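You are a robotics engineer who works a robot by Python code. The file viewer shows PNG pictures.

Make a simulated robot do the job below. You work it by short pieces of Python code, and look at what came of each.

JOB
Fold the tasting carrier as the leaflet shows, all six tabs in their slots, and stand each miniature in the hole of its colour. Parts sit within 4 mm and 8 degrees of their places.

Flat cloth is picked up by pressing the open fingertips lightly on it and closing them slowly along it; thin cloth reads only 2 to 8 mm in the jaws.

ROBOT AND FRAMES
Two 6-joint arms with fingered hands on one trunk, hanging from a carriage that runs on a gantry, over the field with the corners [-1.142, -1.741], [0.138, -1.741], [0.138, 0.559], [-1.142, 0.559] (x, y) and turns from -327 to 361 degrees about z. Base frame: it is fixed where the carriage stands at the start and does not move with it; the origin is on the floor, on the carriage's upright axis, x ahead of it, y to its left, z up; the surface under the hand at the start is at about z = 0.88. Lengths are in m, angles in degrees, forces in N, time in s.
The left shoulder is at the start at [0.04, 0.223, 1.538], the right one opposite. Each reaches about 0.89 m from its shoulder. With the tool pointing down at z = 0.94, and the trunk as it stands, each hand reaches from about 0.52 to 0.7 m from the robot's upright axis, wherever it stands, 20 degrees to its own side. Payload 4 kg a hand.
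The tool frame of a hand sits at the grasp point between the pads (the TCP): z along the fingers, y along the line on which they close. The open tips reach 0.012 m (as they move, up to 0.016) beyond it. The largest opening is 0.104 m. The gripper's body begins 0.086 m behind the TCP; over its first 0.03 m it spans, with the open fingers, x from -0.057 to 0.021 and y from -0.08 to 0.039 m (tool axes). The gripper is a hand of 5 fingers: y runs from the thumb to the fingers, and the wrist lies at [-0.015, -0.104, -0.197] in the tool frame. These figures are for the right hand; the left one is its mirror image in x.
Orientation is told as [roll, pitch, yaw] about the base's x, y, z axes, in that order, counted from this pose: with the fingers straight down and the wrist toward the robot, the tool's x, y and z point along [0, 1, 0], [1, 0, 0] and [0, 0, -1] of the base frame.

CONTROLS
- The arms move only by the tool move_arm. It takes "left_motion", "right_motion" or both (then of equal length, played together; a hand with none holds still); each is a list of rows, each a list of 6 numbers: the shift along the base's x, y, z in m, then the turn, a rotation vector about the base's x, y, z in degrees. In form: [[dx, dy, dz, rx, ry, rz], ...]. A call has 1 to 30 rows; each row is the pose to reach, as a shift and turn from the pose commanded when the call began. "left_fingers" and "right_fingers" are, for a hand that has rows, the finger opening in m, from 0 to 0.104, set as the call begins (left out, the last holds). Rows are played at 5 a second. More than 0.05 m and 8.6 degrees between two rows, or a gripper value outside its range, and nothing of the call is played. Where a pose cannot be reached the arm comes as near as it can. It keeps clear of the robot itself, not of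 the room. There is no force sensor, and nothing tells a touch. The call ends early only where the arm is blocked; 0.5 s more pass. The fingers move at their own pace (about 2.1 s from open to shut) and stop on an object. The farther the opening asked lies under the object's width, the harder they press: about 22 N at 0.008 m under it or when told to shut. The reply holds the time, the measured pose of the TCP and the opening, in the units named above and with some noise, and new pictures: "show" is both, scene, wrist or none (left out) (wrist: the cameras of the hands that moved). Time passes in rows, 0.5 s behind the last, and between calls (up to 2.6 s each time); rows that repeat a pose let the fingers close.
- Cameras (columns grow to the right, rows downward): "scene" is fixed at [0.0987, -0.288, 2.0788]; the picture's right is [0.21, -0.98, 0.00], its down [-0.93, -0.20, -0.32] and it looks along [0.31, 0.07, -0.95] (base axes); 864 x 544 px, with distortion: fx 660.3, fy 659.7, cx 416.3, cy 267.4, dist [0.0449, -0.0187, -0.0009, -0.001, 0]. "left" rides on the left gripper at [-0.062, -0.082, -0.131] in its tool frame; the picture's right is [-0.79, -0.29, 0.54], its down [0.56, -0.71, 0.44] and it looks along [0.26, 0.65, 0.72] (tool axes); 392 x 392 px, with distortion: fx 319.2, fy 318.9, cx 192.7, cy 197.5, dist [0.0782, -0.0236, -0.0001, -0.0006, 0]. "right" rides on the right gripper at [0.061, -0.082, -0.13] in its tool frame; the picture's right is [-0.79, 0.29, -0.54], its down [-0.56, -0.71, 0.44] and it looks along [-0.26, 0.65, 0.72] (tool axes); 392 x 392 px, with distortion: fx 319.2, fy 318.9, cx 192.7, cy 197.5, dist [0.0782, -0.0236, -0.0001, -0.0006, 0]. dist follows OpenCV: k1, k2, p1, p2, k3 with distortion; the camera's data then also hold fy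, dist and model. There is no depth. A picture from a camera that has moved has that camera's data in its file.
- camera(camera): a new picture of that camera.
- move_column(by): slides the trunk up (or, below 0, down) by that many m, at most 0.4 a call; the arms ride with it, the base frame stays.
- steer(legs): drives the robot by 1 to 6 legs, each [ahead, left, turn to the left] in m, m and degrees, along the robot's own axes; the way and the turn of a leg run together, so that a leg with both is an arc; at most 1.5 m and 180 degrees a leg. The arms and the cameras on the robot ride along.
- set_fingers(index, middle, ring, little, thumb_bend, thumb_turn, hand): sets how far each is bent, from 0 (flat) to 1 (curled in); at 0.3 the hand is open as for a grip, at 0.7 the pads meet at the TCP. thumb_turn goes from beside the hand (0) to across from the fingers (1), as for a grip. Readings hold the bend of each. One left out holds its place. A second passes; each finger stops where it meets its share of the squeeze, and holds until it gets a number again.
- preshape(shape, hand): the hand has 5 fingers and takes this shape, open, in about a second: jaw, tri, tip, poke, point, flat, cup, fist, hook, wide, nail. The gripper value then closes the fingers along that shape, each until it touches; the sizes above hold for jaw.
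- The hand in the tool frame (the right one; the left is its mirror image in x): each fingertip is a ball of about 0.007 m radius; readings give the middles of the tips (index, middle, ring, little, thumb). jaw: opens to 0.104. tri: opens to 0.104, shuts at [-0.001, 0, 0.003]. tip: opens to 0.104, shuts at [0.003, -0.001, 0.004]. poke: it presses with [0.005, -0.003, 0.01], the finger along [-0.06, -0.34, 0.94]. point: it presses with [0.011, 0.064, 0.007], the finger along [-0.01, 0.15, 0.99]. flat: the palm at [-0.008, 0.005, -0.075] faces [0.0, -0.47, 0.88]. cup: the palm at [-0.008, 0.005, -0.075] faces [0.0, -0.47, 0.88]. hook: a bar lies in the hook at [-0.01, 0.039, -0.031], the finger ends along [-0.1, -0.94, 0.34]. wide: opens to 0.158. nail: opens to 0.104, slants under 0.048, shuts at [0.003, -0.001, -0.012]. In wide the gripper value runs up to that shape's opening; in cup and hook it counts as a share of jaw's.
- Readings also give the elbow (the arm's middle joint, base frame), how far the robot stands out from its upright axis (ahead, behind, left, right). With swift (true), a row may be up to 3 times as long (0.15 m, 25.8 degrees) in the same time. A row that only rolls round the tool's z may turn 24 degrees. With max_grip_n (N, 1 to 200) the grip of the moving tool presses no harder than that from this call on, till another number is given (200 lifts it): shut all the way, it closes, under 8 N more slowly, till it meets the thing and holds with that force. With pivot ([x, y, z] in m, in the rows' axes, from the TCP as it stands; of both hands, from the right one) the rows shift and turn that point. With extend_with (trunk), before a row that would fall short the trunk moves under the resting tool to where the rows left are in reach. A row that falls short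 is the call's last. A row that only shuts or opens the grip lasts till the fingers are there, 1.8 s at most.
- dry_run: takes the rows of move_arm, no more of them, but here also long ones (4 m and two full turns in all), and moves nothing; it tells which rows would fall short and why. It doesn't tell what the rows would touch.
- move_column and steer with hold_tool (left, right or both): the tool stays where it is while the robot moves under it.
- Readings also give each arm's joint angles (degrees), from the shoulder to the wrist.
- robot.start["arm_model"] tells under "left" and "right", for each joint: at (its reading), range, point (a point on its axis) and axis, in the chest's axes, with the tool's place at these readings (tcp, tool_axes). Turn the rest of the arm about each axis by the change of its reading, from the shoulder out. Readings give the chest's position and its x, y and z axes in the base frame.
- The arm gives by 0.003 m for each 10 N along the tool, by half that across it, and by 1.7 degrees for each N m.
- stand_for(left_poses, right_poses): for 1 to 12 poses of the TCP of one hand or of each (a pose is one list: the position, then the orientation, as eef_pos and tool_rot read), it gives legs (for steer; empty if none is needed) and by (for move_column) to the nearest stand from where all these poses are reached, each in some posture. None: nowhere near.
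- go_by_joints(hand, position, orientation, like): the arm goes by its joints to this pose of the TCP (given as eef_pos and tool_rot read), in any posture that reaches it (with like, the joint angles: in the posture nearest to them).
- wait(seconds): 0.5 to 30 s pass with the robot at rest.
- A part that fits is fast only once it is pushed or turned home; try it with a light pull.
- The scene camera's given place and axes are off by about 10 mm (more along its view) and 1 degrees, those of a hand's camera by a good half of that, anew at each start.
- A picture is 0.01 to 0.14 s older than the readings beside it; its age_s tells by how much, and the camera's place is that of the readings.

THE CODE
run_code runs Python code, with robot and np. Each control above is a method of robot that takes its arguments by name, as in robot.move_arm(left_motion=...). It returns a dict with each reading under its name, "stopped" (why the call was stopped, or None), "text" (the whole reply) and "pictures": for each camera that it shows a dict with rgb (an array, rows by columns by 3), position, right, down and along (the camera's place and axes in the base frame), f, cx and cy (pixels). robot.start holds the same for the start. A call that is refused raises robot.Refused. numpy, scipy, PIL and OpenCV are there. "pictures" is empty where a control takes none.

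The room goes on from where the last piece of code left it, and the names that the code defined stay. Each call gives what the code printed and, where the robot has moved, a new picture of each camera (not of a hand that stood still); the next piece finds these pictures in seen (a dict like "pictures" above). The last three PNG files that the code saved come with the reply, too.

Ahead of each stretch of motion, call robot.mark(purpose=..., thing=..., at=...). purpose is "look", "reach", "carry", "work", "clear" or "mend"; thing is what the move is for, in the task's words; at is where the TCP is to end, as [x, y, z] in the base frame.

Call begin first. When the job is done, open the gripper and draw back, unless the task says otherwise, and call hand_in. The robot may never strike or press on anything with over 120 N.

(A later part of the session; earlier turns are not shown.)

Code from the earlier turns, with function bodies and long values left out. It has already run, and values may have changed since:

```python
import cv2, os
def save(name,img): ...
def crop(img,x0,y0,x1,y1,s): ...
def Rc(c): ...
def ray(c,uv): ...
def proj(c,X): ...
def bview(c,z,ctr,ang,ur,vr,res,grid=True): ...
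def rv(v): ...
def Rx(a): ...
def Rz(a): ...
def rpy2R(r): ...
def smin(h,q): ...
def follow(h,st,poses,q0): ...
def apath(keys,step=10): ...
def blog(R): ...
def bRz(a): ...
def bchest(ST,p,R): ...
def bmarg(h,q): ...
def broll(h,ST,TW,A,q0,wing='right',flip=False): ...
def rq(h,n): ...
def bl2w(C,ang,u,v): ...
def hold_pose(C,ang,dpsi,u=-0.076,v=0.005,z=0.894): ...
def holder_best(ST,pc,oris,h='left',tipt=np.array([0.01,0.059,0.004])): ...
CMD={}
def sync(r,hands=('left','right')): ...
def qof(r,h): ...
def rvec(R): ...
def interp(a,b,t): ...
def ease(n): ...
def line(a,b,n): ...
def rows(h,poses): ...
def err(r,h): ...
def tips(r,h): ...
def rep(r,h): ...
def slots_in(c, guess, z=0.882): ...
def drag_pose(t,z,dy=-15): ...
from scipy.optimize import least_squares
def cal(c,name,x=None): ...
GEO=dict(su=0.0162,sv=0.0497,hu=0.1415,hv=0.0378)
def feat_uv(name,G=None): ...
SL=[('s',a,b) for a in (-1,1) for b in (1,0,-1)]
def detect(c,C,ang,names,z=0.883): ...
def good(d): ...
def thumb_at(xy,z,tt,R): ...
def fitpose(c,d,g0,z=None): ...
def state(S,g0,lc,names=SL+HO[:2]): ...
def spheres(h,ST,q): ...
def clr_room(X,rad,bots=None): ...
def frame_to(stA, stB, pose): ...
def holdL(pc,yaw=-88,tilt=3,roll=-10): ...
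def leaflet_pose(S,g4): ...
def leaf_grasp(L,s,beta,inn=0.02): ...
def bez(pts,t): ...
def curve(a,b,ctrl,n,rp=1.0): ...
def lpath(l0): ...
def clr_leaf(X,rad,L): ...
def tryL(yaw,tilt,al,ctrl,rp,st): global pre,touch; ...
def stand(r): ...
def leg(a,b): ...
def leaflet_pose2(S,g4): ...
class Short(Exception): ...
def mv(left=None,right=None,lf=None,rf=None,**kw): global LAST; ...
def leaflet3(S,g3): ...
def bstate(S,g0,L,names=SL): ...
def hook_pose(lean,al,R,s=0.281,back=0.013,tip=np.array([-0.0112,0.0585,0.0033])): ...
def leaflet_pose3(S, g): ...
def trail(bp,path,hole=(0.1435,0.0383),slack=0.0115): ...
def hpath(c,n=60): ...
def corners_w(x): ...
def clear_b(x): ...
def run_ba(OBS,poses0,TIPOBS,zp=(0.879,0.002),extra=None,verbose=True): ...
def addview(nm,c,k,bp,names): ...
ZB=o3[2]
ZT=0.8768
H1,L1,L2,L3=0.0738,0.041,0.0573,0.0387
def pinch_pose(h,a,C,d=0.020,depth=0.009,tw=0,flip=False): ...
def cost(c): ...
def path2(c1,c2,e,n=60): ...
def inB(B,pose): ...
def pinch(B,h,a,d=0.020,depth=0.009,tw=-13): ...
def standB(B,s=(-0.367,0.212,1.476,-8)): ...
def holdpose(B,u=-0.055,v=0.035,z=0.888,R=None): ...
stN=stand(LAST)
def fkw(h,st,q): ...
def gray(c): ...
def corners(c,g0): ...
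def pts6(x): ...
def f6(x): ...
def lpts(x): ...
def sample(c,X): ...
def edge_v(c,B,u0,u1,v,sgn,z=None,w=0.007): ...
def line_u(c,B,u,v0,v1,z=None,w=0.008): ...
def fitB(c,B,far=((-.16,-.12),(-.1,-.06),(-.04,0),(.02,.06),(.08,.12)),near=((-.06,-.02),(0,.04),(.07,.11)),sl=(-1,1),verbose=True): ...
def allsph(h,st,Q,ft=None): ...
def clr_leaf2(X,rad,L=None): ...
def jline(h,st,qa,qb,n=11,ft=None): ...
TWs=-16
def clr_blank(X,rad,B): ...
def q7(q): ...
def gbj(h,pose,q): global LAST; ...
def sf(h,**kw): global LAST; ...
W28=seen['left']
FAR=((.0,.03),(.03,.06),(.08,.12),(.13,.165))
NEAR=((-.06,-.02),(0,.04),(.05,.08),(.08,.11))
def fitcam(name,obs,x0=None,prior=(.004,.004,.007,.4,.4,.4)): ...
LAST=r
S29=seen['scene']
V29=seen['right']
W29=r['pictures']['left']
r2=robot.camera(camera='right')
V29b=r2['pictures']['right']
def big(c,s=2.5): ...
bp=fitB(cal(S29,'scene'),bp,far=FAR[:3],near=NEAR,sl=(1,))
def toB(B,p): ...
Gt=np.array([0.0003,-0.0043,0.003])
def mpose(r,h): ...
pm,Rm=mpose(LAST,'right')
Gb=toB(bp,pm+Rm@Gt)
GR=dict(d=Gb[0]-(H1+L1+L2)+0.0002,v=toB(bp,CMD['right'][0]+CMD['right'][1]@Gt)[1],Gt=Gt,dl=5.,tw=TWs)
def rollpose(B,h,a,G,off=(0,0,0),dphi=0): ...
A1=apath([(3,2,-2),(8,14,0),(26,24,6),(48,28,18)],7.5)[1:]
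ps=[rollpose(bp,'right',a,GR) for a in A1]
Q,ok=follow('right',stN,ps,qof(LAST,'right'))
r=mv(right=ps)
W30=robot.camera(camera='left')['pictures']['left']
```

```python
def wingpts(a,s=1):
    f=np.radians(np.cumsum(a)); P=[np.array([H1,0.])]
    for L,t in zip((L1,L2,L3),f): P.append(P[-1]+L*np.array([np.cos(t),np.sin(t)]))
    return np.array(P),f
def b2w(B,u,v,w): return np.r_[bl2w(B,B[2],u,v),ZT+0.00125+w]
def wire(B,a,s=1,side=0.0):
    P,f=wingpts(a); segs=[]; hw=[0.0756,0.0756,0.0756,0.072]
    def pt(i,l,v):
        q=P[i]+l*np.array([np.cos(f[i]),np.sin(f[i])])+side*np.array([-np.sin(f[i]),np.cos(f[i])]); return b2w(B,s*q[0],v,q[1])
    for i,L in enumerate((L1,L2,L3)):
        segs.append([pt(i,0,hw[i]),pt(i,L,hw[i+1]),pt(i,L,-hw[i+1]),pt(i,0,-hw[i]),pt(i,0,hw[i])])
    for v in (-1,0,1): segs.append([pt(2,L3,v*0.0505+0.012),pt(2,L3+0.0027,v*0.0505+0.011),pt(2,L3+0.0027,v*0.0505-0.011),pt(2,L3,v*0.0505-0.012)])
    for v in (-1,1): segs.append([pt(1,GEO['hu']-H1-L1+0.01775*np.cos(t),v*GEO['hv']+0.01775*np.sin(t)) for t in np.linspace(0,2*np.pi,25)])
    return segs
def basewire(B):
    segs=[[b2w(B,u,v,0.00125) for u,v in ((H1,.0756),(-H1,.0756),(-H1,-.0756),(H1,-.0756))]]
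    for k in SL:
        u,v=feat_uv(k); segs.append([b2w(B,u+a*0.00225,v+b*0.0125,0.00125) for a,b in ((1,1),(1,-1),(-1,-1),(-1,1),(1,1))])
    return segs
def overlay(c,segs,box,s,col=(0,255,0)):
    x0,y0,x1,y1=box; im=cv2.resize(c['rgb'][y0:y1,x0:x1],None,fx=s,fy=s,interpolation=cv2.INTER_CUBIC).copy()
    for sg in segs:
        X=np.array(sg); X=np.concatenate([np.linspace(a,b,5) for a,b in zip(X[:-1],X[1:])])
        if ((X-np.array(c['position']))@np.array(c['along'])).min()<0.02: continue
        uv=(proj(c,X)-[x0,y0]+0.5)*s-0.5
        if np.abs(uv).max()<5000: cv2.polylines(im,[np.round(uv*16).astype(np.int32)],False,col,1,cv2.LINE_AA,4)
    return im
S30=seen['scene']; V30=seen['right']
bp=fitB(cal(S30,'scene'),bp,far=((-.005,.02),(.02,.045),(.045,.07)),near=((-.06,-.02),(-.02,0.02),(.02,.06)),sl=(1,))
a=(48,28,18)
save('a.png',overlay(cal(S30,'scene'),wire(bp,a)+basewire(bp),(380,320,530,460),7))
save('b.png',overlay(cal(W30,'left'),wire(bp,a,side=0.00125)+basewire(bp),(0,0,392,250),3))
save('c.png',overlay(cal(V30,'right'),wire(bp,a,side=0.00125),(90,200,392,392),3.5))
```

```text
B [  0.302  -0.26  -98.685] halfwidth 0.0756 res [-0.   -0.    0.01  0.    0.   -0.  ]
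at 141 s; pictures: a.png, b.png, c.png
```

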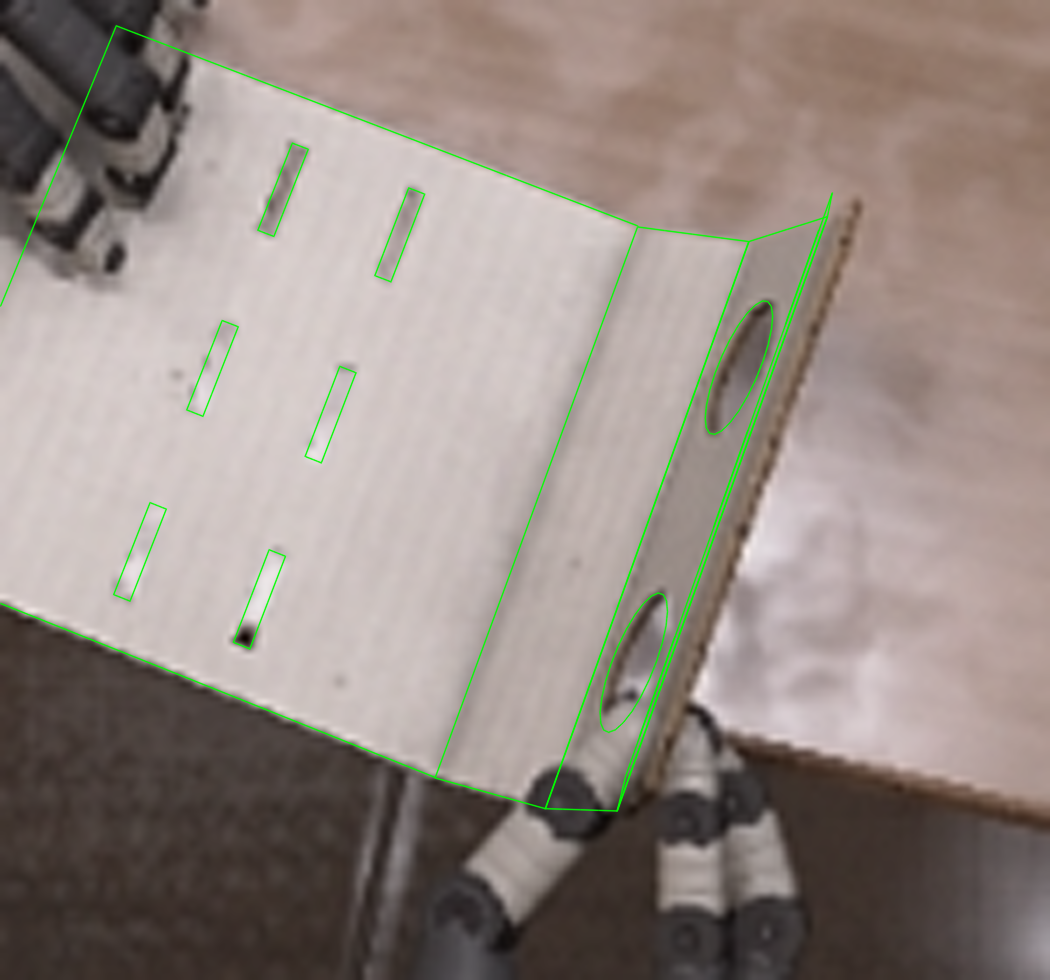

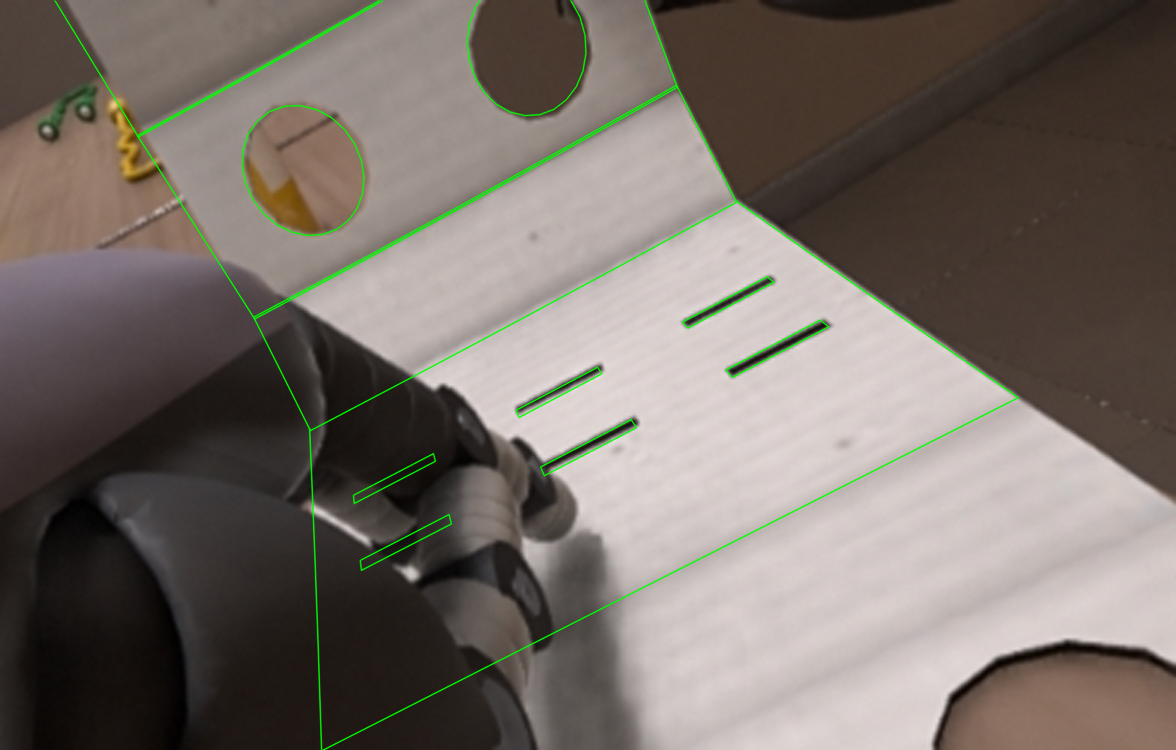

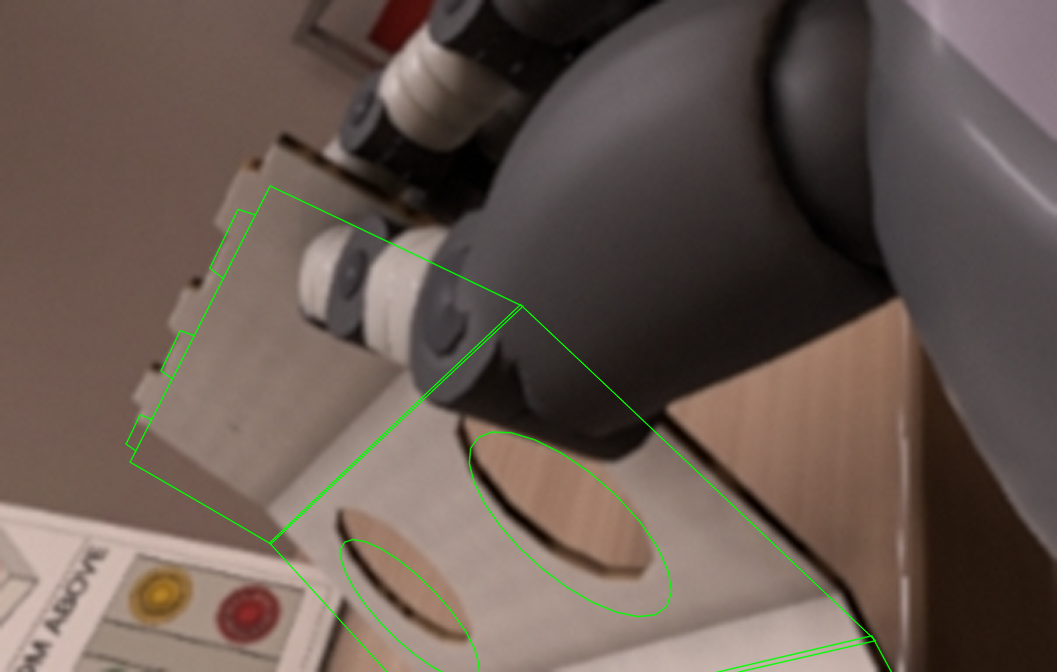

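```python
def keypath(keys,B,G,h='right',maxrot=7.8,maxstep=0.008):
    A=[np.array(keys[0],float)]
    for a,b in zip(keys[:-1],keys[1:]):
        a=np.array(a,float); b=np.array(b,float)
        n=int(np.ceil(max(abs((b-a).sum())/maxrot,np.linalg.norm(rollpose(B,h,a,G)[0]-rollpose(B,h,b,G)[0])/maxstep)))
        A+=[a+(b-a)*(i+1)/n for i in range(n)]
    return A[1:]
GR['v']=toB(bp,CMD['right'][0]+CMD['right'][1]@Gt)[1]; print(GR['v'])
G2=dict(GR,dl=13.)
A2=keypath([(48,28,10),(55,68,22),(58,103,52),(62,103,102),(90,80,100),(90,90,90),(102,78,102)],bp,G2,maxstep=0.01)
ps=[rollpose(bp,'right',a,G2) for a in A2]
Q,ok=follow('right',stN,ps,qof(LAST,'right')); print(ok,len(ps)); X,rad=spheres('right',np.tile(stN,(len(Q),1)),Q); cl=clr_room(X,rad)
for a,p,q,c_ in zip(A2,ps,Q,cl): print(a.round(0),toB(bp,p[0]).round(4),q.round(0),round(smin('right',q),3),round(c_,3))
print(np.round(rows('right',ps)[0],4))
```

```text
-0.06127989196706257
True 29
[49. 33. 12.] [ 0.112 -0.064  0.107] [-20.  -6.  70.  21.  68.  62.] 0.08 0.077
[50. 38. 13.] [ 0.103 -0.064  0.108] [-19.  -6.  66.  17.  73.  59.] 0.078 0.075
[51. 43. 14.] [ 0.094 -0.064  0.109] [-17.  -5.  62.  13.  78.  55.] 0.075 0.071
[52. 48. 16.] [ 0.086 -0.064  0.108] [-16.  -5.  58.  10.  82.  51.] 0.072 0.067
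[52. 53. 18.] [ 0.077 -0.064  0.106] [-14.  -4.  55.   6.  86.  46.] 0.068 0.063
[53. 58. 19.] [ 0.069 -0.064  0.104] [-13.  -3.  51.   2.  90.  41.] 0.065 0.059
[54. 63. 20.] [ 0.06  -0.064  0.101] [-12.  -2.  48.  -2.  93.  36.] 0.062 0.055
[55. 68. 22.] [ 0.053 -0.064  0.096] [-11.  -1.  46.  -6.  95.  30.] 0.059 0.051
[55. 72. 25.] [ 0.047 -0.064  0.092] [-11.  -0.  44. -10.  97.  25.] 0.058 0.048
[56. 76. 29.] [ 0.042 -0.064  0.087] [-11.   1.  43. -14.  97.  19.] 0.058 0.046
[56. 80. 32.] [ 0.038 -0.064  0.083] [-11.   2.  43. -18.  97.  13.] 0.058 0.045
[56. 84. 35.] [ 0.034 -0.064  0.077] [-11.   3.  44. -22.  96.   8.] 0.06 0.043
[57. 87. 39.] [ 0.03  -0.064  0.071] [-12.   4.  46. -26.  94.   3.] 0.063 0.042
[57. 91. 42.] [ 0.028 -0.064  0.065] [-13.   5.  48. -29.  91.  -2.] 0.067 0.042
[57. 95. 45.] [ 0.025 -0.064  0.059] [-15.   6.  50. -32.  88.  -7.] 0.071 0.042
[58. 99. 49.] [ 0.024 -0.064  0.053] [-16.   7.  53. -36.  84. -12.] 0.075 0.042
[ 58. 103.  52.] [ 0.023 -0.064  0.047] [-18.   8.  56. -39.  80. -16.] 0.079 0.042
[ 59. 103.  59.] [ 0.023 -0.064  0.044] [-20.   8.  60. -42.  75. -19.] 0.085 0.044
[ 59. 103.  66.] [ 0.024 -0.064  0.041] [-22.   9.  65. -45.  70. -22.] 0.09 0.046
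[ 60. 103.  73.] [ 0.025 -0.064  0.039] [-23.  10.  69. -49.  65. -25.] 0.094 0.048
[ 60. 103.  81.] [ 0.027 -0.064  0.037] [-25.  10.  73. -52.  59. -27.] 0.096 0.051
[ 61. 103.  88.] [ 0.028 -0.064  0.035] [-27.  11.  76. -57.  54. -30.] 0.095 0.054
[ 61. 103.  95.] [ 0.03  -0.064  0.033] [-28.  11.  80. -61.  49. -31.] 0.09 0.058
[ 62. 103. 102.] [ 0.032 -0.064  0.032] [-30.  11.  83. -66.  44. -33.] 0.082 0.055
[ 76.  92. 101.] [ 0.023 -0.064  0.033] [-30.  10.  84. -69.  42. -33.] 0.079 0.054
[ 90.  80. 100.] [ 0.013 -0.064  0.032] [-31.   8.  85. -71.  41. -33.] 0.076 0.051
[90. 90. 90.] [ 0.012 -0.064  0.022] [-30.   8.  82. -70.  42. -35.] 0.077 0.044
[96. 84. 96.] [ 0.01  -0.064  0.021] [-31.   7.  84. -75.  38. -36.] 0.069 0.041
[102.  78. 102.] [ 0.008 -0.064  0.02 ] [-32.   6.  86. -81.  34. -36.] 0.061 0.038
[ 0.001  0.008  0.002 -7.297  1.069 -0.706]
at 141 s; pictures: none, as the robot has not moved
```

```python
r=mv(right=ps[:17]); rep(r,'right'); rep(r,'left'); print(r['right_bend'],r['right_fingertips'])
W31=robot.camera(camera='left')['pictures']['left']; save('a.png',big(W31))
```

```text
t 144.9 right [0.2361, -0.2742, 0.9243] [-74.5, -44.3, 81.5] err [ 1.1 -1.6 -0.4  0.2 -0.4 -0.2] open 0.0 q [-17.2, 7.6, 0.0, 55.4, -38.6, 80.6, -15.7] tipz [0.921 0.932 0.939 0.957 0.916]
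t 144.9 left [0.3447, -0.1511, 0.8848] [-14.6, -11.2, -100.1] err [ 2.3 -0.3  2.  -1.3 -0.2 -0. ] open 0.0274 q [16.6, -8.4, 0.0, 50.7, -137.2, 78.1, 89.5] tipz [0.897 0.89  0.888 0.9   0.924]
[0.7, 0.72, 0.73, 0.72, 0.66, 1.0] [[0.0057, 0.0028, 0.0045], [-0.0101, 0.0013, 0.0032], [-0.0254, -0.0044, -0.0026], [-0.0427, 0.0014, -0.0131], [0.0008, -0.0099, 0.0018]]
at 145 s; pictures: scene, right, a.png
```

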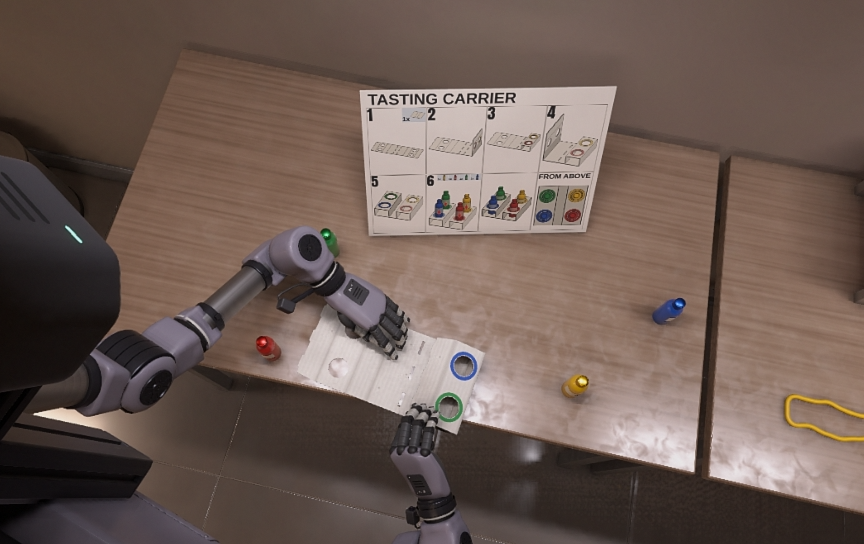

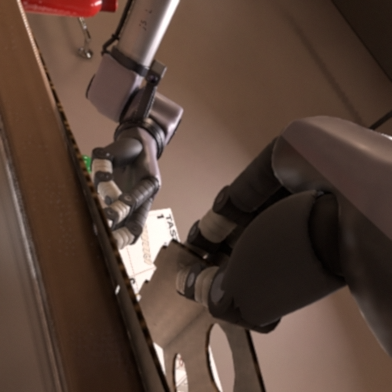

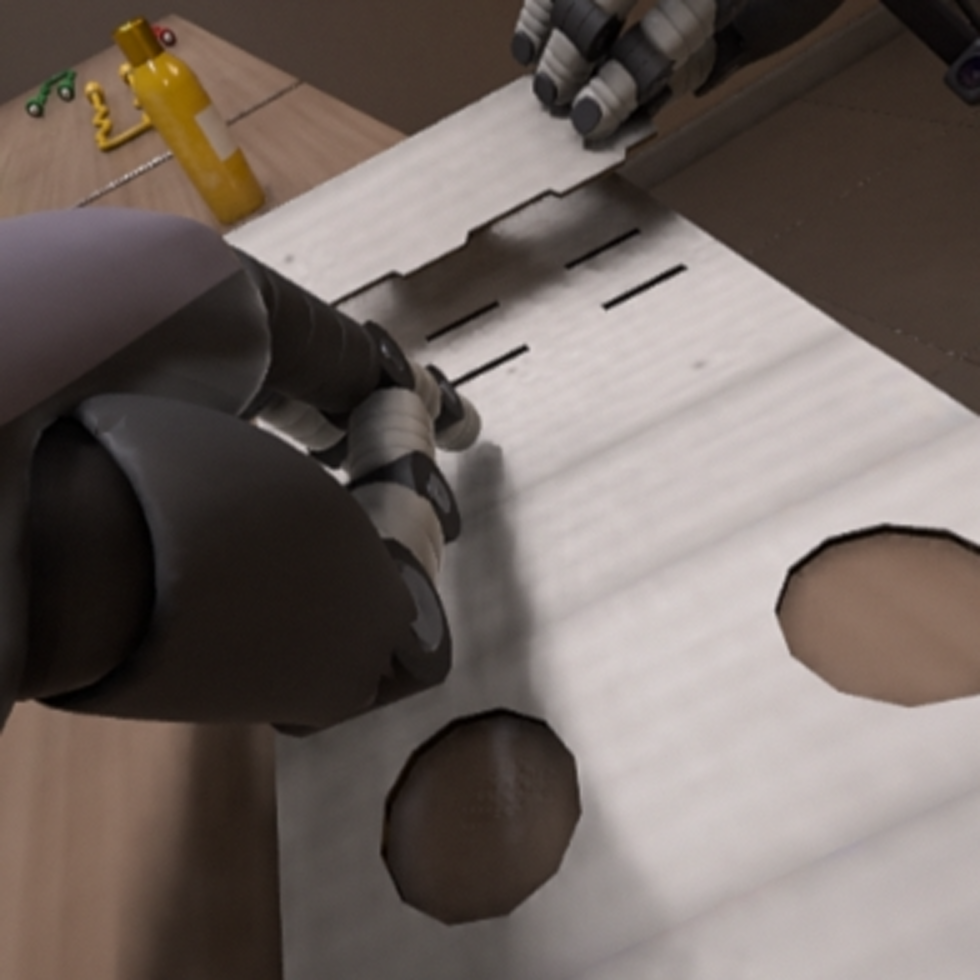

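```python
S31=seen['scene']; V31=seen['right']
bp=fitB(cal(S31,'scene'),bp,far=((-.03,-.015),(-.015,.0)),near=((-.16,-.12),(-.10,-.06),(-.06,-.02)),sl=(-1,))
a=(58,103,52)
save('a.png',overlay(cal(S31,'scene'),wire(bp,a,side=-0.00125)+basewire(bp),(360,310,510,450),7))
save('b.png',overlay(cal(W31,'left'),wire(bp,a,side=-0.00125)+basewire(bp),(60,0,330,180),4.5))
save('c.png',overlay(cal(V31,'right'),wire(bp,a,side=0.00125)+basewire(bp),(40,130,300,392),3.8))
```

```text
B [  0.302  -0.265 -95.298] halfwidth 0.0747 res [-0.35  0.35  0.58 -1.32  0.74]
at 145 s; pictures: a.png, b.png, c.png
```

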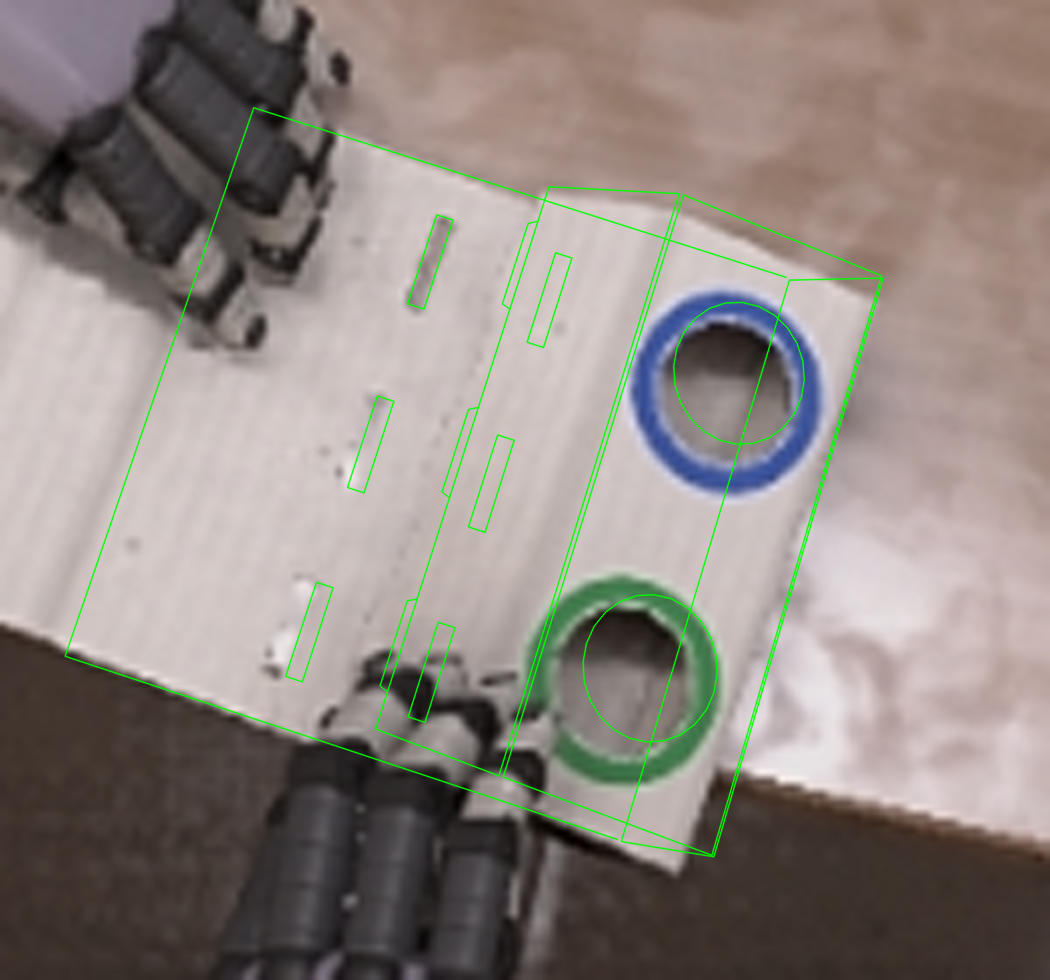

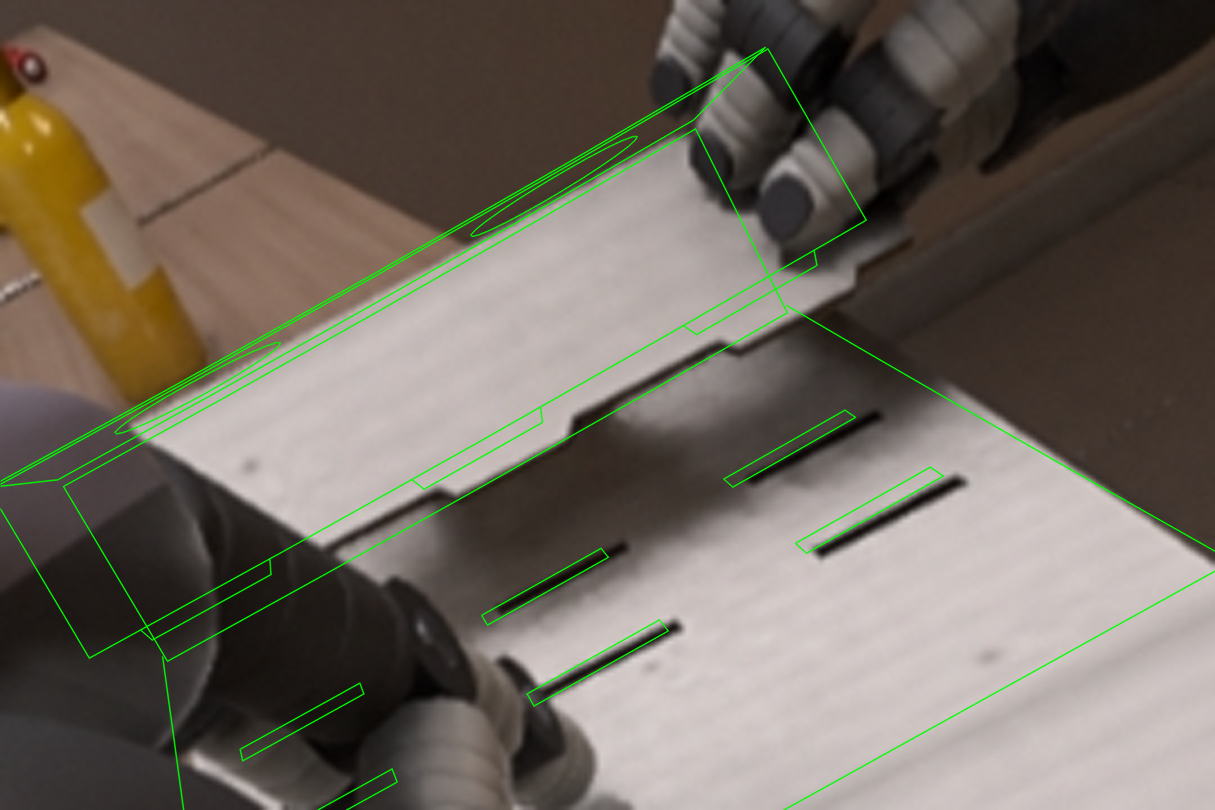

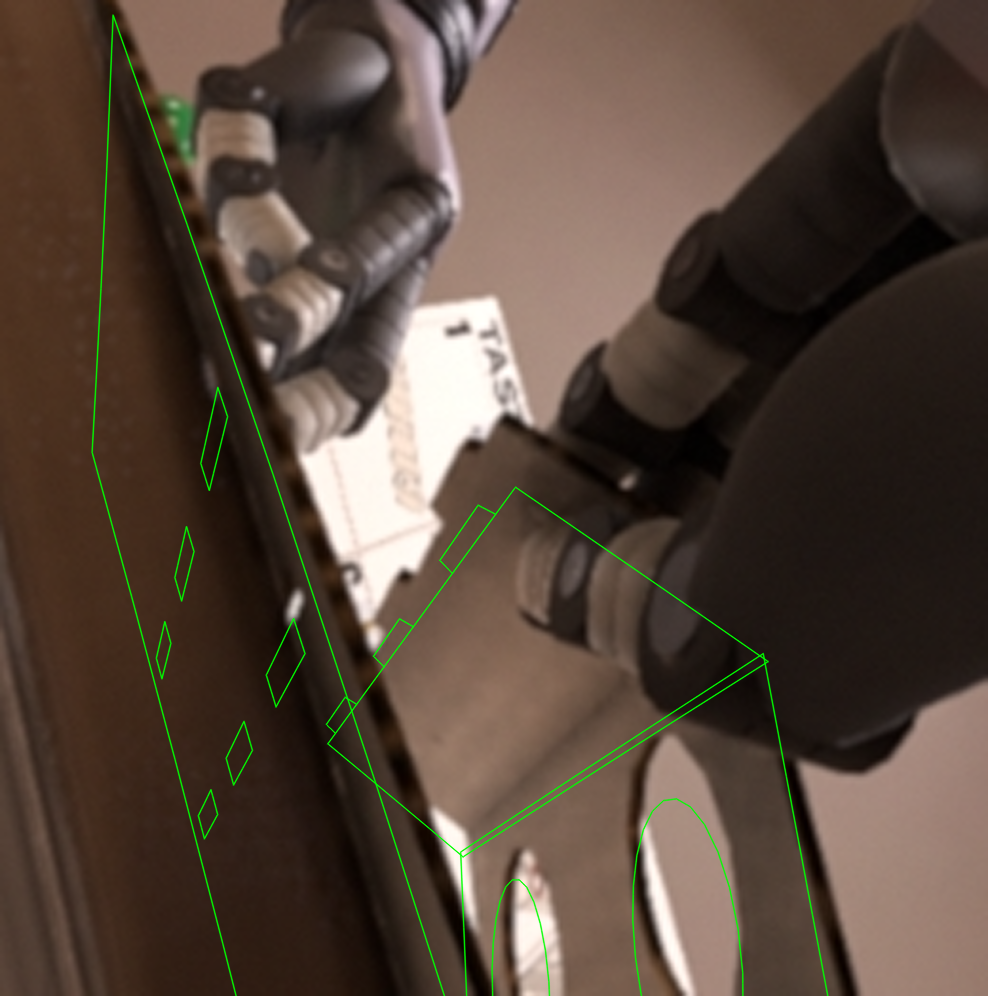

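```python
def ring_centres(c,cols=('blue','green','red','yellow'),box=None):
    hsv=cv2.cvtColor(c['rgb'],cv2.COLOR_RGB2HSV).astype(int); Hh,Ss_,Vv=hsv[...,0],hsv[...,1],hsv[...,2]
    M=dict(blue=(Hh>100)&(Hh<130)&(Ss_>80),green=(Hh>40)&(Hh<85)&(Ss_>60),red=((Hh<5)|(Hh>170))&(Ss_>120),yellow=(Hh>17)&(Hh<35)&(Ss_>120))
    out={}
    for k in cols:
        m=M[k]&(Vv>50)
        if box is not None: mm=np.zeros_like(m); mm[box[1]:box[3],box[0]:box[2]]=1; m=m&mm
        yy,xx=np.nonzero(m); out[k]=np.c_[xx,yy].astype(float)
    return out
def panel_frame(B,a,s,i,side=0.):
    P,f=wingpts(a); n2=np.array([-np.sin(f[i]),np.cos(f[i])]); o=P[i]+side*n2
    O=b2w(B,s*o[0],0,o[1]); e=b2w(B,s*(o[0]+np.cos(f[i])),0,o[1]+np.sin(f[i]))-O; ev=b2w(B,s*o[0],1,o[1])-O
    return O,e,ev
def on_panel(c,uv,fr):
    O,e,ev=fr; n=np.cross(e,ev); d=ray(c,uv); p=np.array(c['position']); X=p+d*(((O-p)@n)/(d@n))[:,None]; return np.c_[(X-O)@e,(X-O)@ev]
def ppt(B,a,s,i,l,v,side=0.):
    O,e,ev=panel_frame(B,a,s,i,side); return O+l*e+v*ev
d=detect(cal(W31,'left'),(0.301,-0.261),-98,[('s',-1,-1),('s',-1,0),('h',-1,1)],ZB); print(d)
d28=detect(cal(W28,'left'),(0.301,-0.260),-98.1,[('s',-1,-1),('s',-1,0),('h',-1,1)],ZB); print(d28)
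bp=np.array([0.301,-0.261,-97.9])
cS=cal(S31,'scene'); RC=ring_centres(cS,('blue','green'),(400,330,500,440))
for k,pts_ in RC.items():
    L_=on_panel(cS,pts_,panel_frame(bp,a,1,1,-0.00125)); s=least_squares(lambda x:np.linalg.norm(L_-x[:2],axis=1)-x[2],np.r_[L_.mean(0),0.022]); print(k,s.x.round(4),len(L_))
save('b.png',overlay(cal(W31,'left'),wire(bp,a,side=-0.00125)[2:6]+basewire(bp),(60,0,330,180),4.5))
```

```text
{('s', -1, -1): (array([257.424, 114.164]), (np.float64(5.699999999999999), np.float64(25.799999999999997))), ('s', -1, 0): (array([173.342, 159.133]), (np.float64(22.199999999999996), np.float64(42.3))), ('h', -1, 1): (array([190.007, 321.752]), (np.float64(37.5), np.float64(36.9)))}
{('s', -1, -1): (array([257.588, 114.934]), (np.float64(5.3999999999999995), np.float64(25.799999999999997))), ('s', -1, 0): (array([174.285, 158.978]), (np.float64(22.199999999999996), np.float64(42.3))), ('h', -1, 1): (array([191.516, 324.292]), (np.float64(37.199999999999996), np.float64(37.199999999999996)))}
blue [0.029 0.038 0.022] 234
green [ 0.029 -0.039  0.022] 218
at 145 s; pictures: b.png
```

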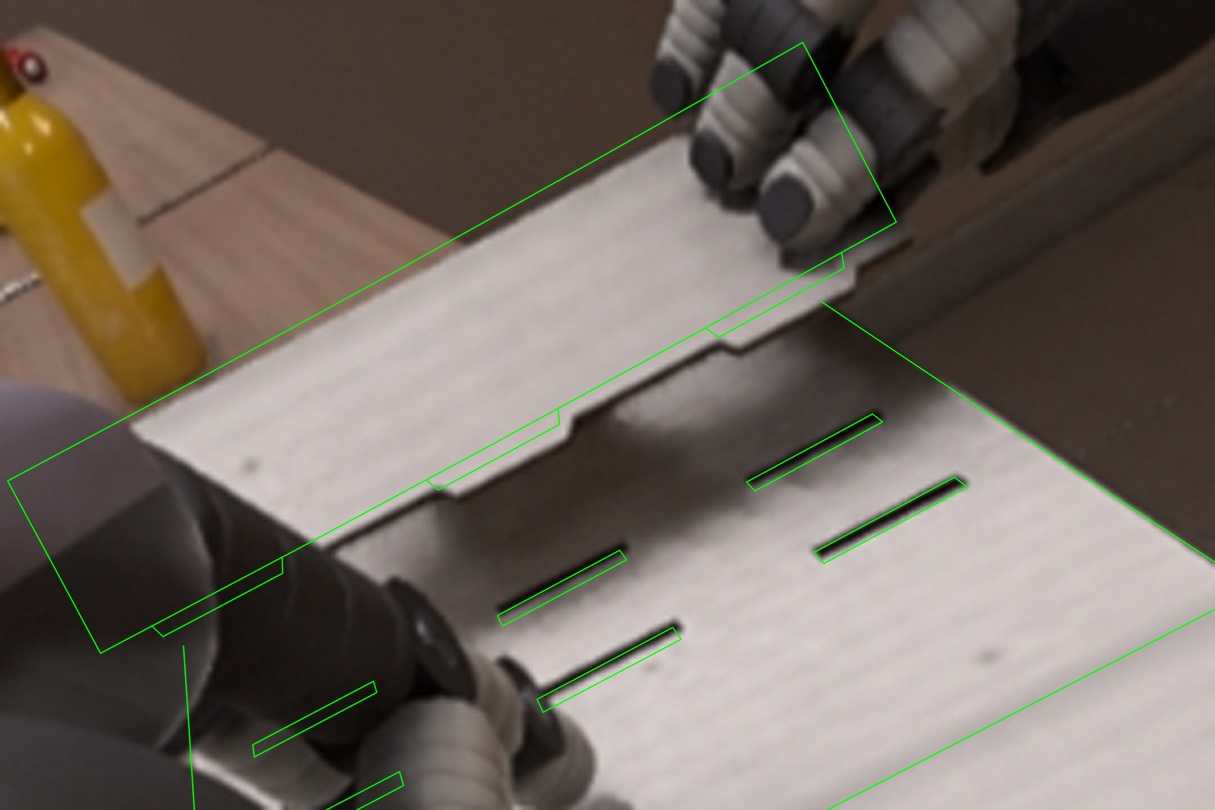

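```python
def campert(c,x):
    d=dict(c); R=Rc(c); d['position']=np.array(c['position'])+R.T@x[:3]; d['right'],d['down'],d['along']=rv(x[3:6])@R; return d
def px(pts,box,s): return (np.array(pts,float)+0.5)/s-0.5+np.array(box[:2])
def dline(c,A,Bp,uv):
    a_,b_=proj(c,np.array([A,Bp])); t=(b_-a_)/np.linalg.norm(b_-a_); return (np.atleast_2d(uv)-a_)@np.array([-t[1],t[0]])
cW=cal(W31,'left'); bx=(60,0)
slots=px([(812,451),(889,517),(562,577),(611,659)],bx,4.5); sn=[('s',1,-1),('s',-1,-1),('s',1,0),('s',-1,0)]
tabs=px([(437,487),(457,497),(567,437),(572,416),(721,341),(738,347),(853,284),(855,267),(912,238)],bx,4.5)
h3=px([(200,389),(440,258),(670,141)],bx,4.5)
def fres(x):
    a=x[:3]; B=bp+x[3:6]*[.001,.001,1]; c=campert(cW,x[6:12]*[.001,.001,.001,1,1,1]); tr,tt,tl=x[12:15]*0.001; r=[]
    r.append((proj(c,np.array([b2w(B,*feat_uv(k),0.00125) for k in sn]))-slots).ravel()/0.3)
    T=[(L3,tr),(L3+tl,tt),(L3+tl,-tt),(L3,-tr)]; Pm=[ppt(B,a,1,2,l,v,-0.00125) for l,v in T]+[ppt(B,a,1,2,l,v-GEO['sv'],-0.00125) for l,v in T]+[ppt(B,a,1,2,L3,-0.072,-0.00125)]
    r.append((proj(c,np.array(Pm))-tabs).ravel()/0.5)
    r.append(dline(c,ppt(B,a,1,2,0,0.05,-0.00125),ppt(B,a,1,2,0,-0.04,-0.00125),h3)/0.6)
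    for k,v in (('blue',1),('green',-1)):
        L_=on_panel(cS,RC[k],panel_frame(B,a,1,1,-0.00125)); r.append((np.linalg.norm(L_-[GEO['hu']-H1-L1,v*GEO['hv']],axis=1)-0.022)/0.004)
    r+=[x[3:6]/[.5,.5,.3],x[6:9]/1.0,x[9:12]/0.2,[(tl-0.0027)/0.0005]]
    return np.concatenate(r)
s=least_squares(fres,np.r_[58,103,52,np.zeros(9),12,11,2.7]); print(s.x.round(2)); print(s.fun[:29].round(1))
a31=s.x[:3]; B31=bp+s.x[3:6]*[.001,.001,1]
pm,Rm=mpose(LAST,'right'); O,e,ev=panel_frame(B31,a31,1,2); G=pm+Rm@Gt; n=np.cross(e,ev)
print('grip in panel l,v,n',((G-O)@e).round(4),((G-O)@ev).round(4),((G-O)@n).round(4),'lag',58+103+52+13-a31.sum(), 'err',err(LAST,'right'))
```

```text
[ 58.85 105.32  48.62  -0.44  -1.06  -0.19  -1.04   0.66  -0.72   0.06  -0.28   0.59  12.11  10.13   2.91]
[ 2.6 -2.5  0.7 -1.   0.7  1.7 -1.6  1.2  0.6  0.1 -0.4 -0.7  0.2  0.  -0.4  0.7 -1.5 -0.5 -0.6  0.2 -0.5  0.8 -0.1 -0.3 -1.6 -0.2 -0.4 -1.4  0.4]
grip in panel l,v,n 0.0183 -0.0593 -0.002 lag 13.214225319497132 err [ 1.102 -1.602 -0.414  0.243 -0.4   -0.163]
at 145 s; pictures: none, as the robot has not moved
```

```python
bp=B31.copy()
G3=dict(GR,dl=13.,d=0.0183,Gt=Gt+[0,-0.001,0]); G3['v']=toB(bp,CMD['right'][0]+CMD['right'][1]@G3['Gt'])[1]
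print('start diff',(rollpose(bp,'right',a31,G3)[0]-CMD['right'][0]).round(4))
APK=(66,106,105)
A3=keypath([a31,APK],bp,G3,maxrot=7.5); ps1=[rollpose(bp,'right',a,G3) for a in A3]
BL=np.array([0.295,-0.257,-84.])
pe=rollpose(BL,'right',APK,G3); ps2=[ps1[-1]]+line(ps1[-1],pe,6)
lup=(CMD['left'][0]+[0,0.004,0.035],CMD['left'][1]); psl=line(CMD['left'],lup,3)+[lup]*4
Q,ok=follow('right',stN,ps1+ps2,qof(LAST,'right')); X,rad=spheres('right',np.tile(stN,(len(Q),1)),Q); print(ok,np.c_[Q.round(0),clr_room(X,rad)])
Ql,ok=follow('left',stN,psl,qof(LAST,'left')); print(ok,Ql[-1].round(0))
print(pe[0]-ps1[-1][0])
```

```text
start diff [-0.    -0.002 -0.001]
True [[-19.      9.     59.    -42.     76.    -19.      0.043]
 [-21.      9.     63.    -45.     72.    -22.      0.044]
 [-22.     10.     67.    -48.     67.    -24.      0.046]
 [-24.     11.     70.    -51.     62.    -27.      0.049]
 [-26.     11.     74.    -55.     57.    -29.      0.051]
 [-27.     11.     77.    -59.     52.    -31.      0.054]
 [-28.     11.     80.    -63.     47.    -33.      0.054]
 [-30.     11.     83.    -68.     42.    -34.      0.051]
 [-31.     11.     85.    -73.     38.    -35.      0.047]
 [-31.     11.     85.    -73.     38.    -35.      0.047]
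 [-30.     12.     84.    -74.     39.    -34.      0.048]
 [-29.     13.     84.    -74.     42.    -34.      0.049]
 [-28.     15.     82.    -74.     44.    -34.      0.05 ]
 [-27.     16.     81.    -74.     47.    -34.      0.051]
 [-26.     17.     80.    -75.     50.    -34.      0.052]
 [-25.     18.     79.    -75.     52.    -34.      0.052]]
True [  14.   -9.   61. -140.   84.   96.]
[ 0.002 -0.011 -0.   ]
at 145 s; pictures: none, as the robot has not moved
```

```python
robot.mark(purpose='work',thing='green and blue wing of the carrier',at=[float(x) for x in pe[0]])
pl=[CMD['left']]*(len(ps1)-1)+line(CMD['left'],lup,3)+[lup]*5
r=mv(right=ps1+ps2,left=pl); rep(r,'right'); rep(r,'left'); print(r['right_bend'],r['right_fingertips'])
```

```text
t 148.6 right [0.2341, -0.2953, 0.9057] [-74.6, 19.9, 95.5] err [-1.  -1.2  1.1  0.2 -0.6 -0.3] open 0.0 q [-25.4, 17.7, 0.0, 79.4, -74.2, 51.5, -35.0] tipz [0.898 0.915 0.93  0.947 0.908]
t 148.6 left [0.3427, -0.1475, 0.9158] [-14.9, -10.1, -99.9] err [ 0.3 -0.7 -2.  -0.1 -0.1  0.1] open 0.0274 q [13.8, -8.9, 0.0, 61.5, -139.7, 84.3, 95.6] tipz [0.927 0.92  0.919 0.93  0.955]
[0.71, 0.72, 0.73, 0.72, 0.66, 1.0] [[0.0066, 0.0021, 0.0041], [-0.0107, -0.0007, 0.0035], [-0.0251, -0.0035, -0.0026], [-0.0427, 0.0014, -0.0131], [0.0006, -0.0106, 0.0024]]
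at 149 s; pictures: scene, right, left
```

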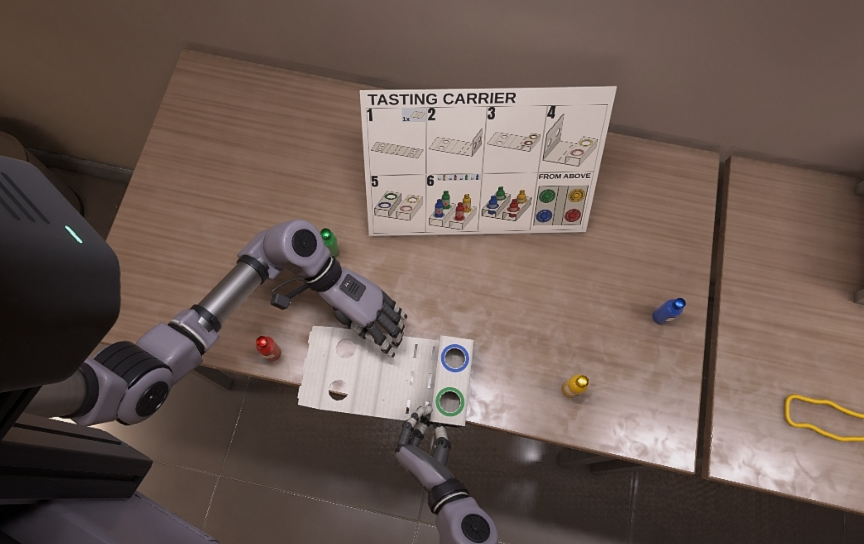

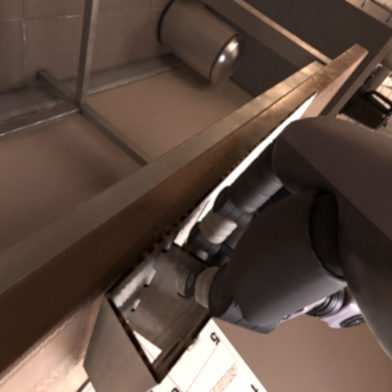

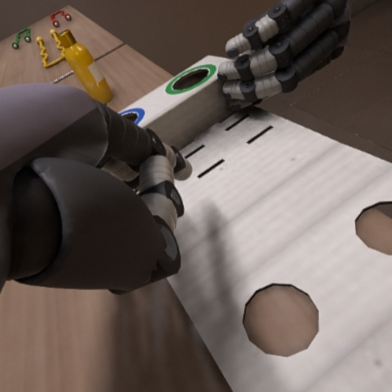

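```python
S32=seen['scene']; V32=seen['right']; W32=seen['left']; cS=cal(S32,'scene')
save('a.png',bview(cS,ZB,BL[:2],BL[2],(-0.26,0.14),(-0.12,0.11),0.0004))
save('b.png',crop(V32['rgb'],60,170,290,392,4.5)); save('c.png',crop(W32['rgb'],100,20,330,200,5))
```

```text
at 149 s; pictures: a.png, b.png, c.png
```

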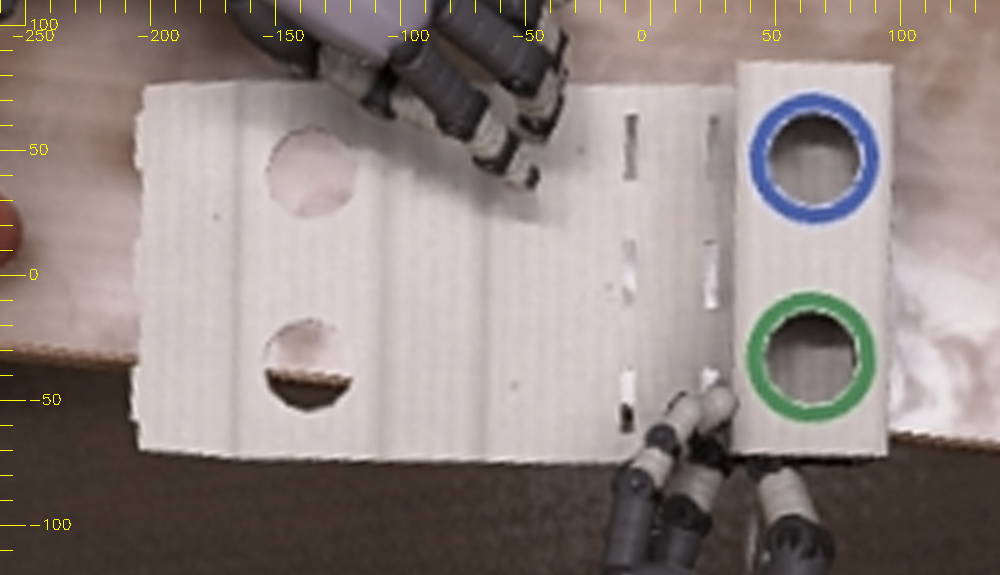

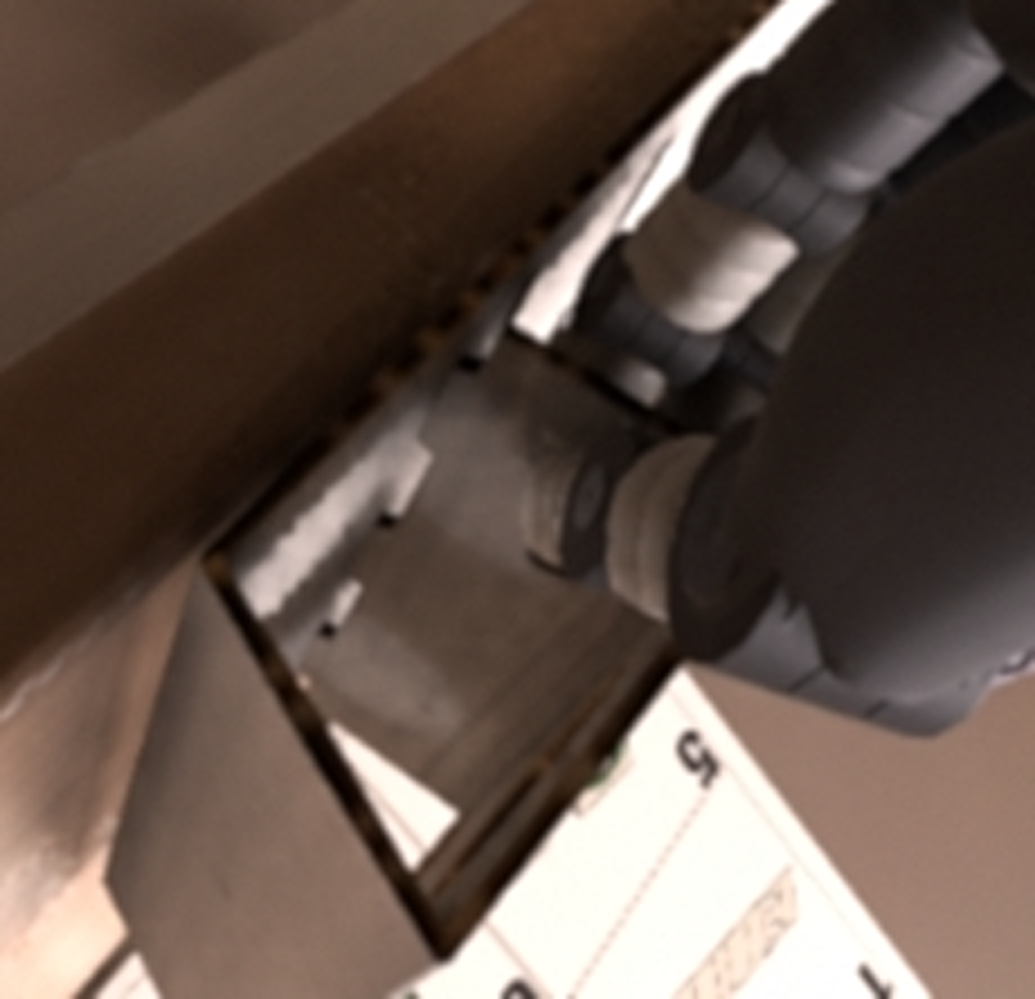

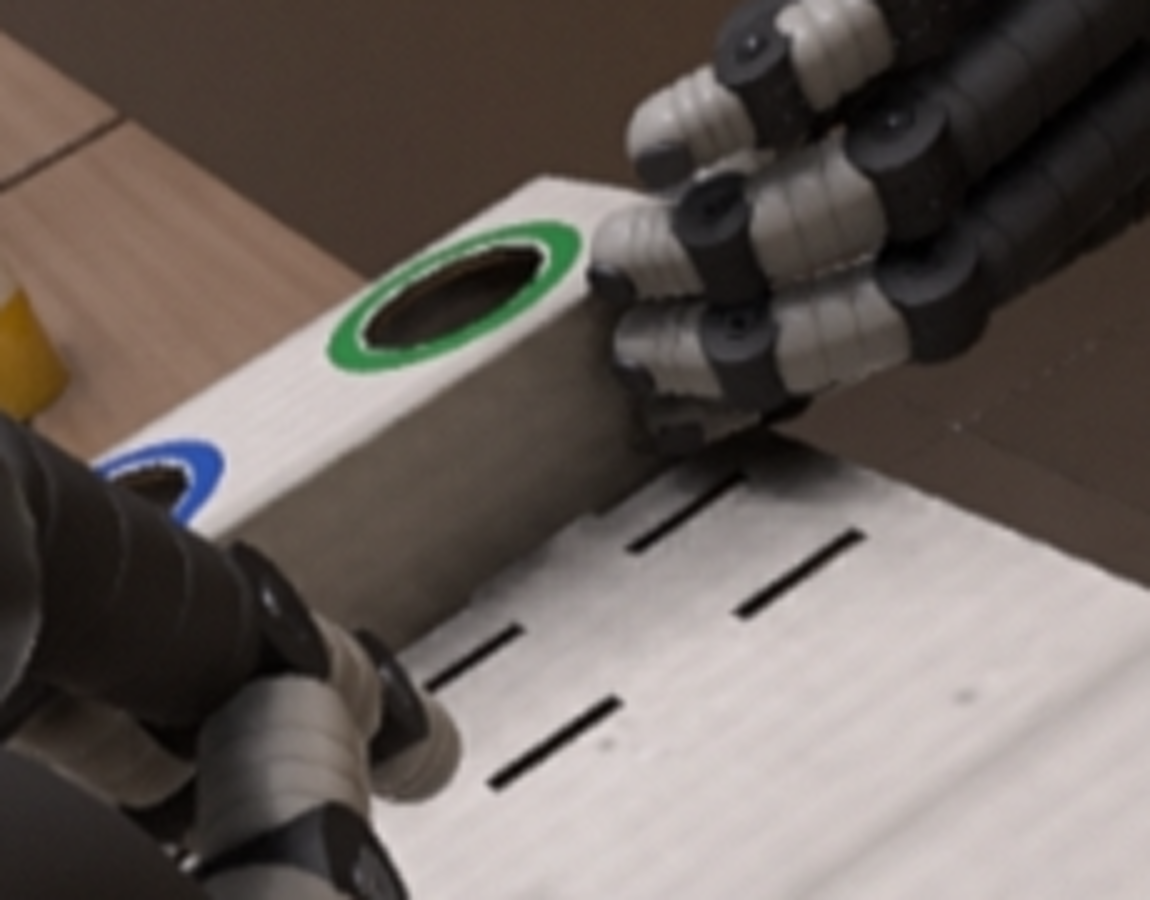

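```python
FARL=((-.165,-.15),(-.03,-.01),(-.01,.015)); NEARL=((-.165,-.13),(-.12,-.08),(-.07,-.03))
bp=fitB(cS,np.array([0.296,-0.265,-85.]),far=FARL,near=NEARL,sl=(-1,)); bp32=bp.copy()
robot.mark(purpose='clear',thing='green and blue wing of the carrier',at=[float(x) for x in CMD['right'][0]])
r=mv(right=[CMD['right']],rf=0.05); rep(r,'right'); print(r['right_bend'],r['right_fingertips'])
```

```text
B [  0.296  -0.265 -84.675] halfwidth 0.0757 res [ 0.08  0.16 -0.24 -0.19  0.03  0.15]
t 150.5 right [0.2345, -0.2967, 0.9085] [-74.3, 20.0, 95.9] err [-0.6 -2.6  3.9  0.  -0.3  0. ] open 0.0494 q [-25.6, 18.1, 0.0, 79.9, -74.5, 51.5, -34.2] tipz [0.89  0.906 0.924 0.946 0.92 ]
[0.52, 0.51, 0.51, 0.51, 0.5, 1.0] [[0.0082, 0.0305, 0.0035], [-0.0099, 0.0315, 0.003], [-0.0296, 0.0324, -0.0006], [-0.0505, 0.033, -0.0116], [-0.0004, -0.0341, 0.0028]]
at 151 s; pictures: scene, right
```

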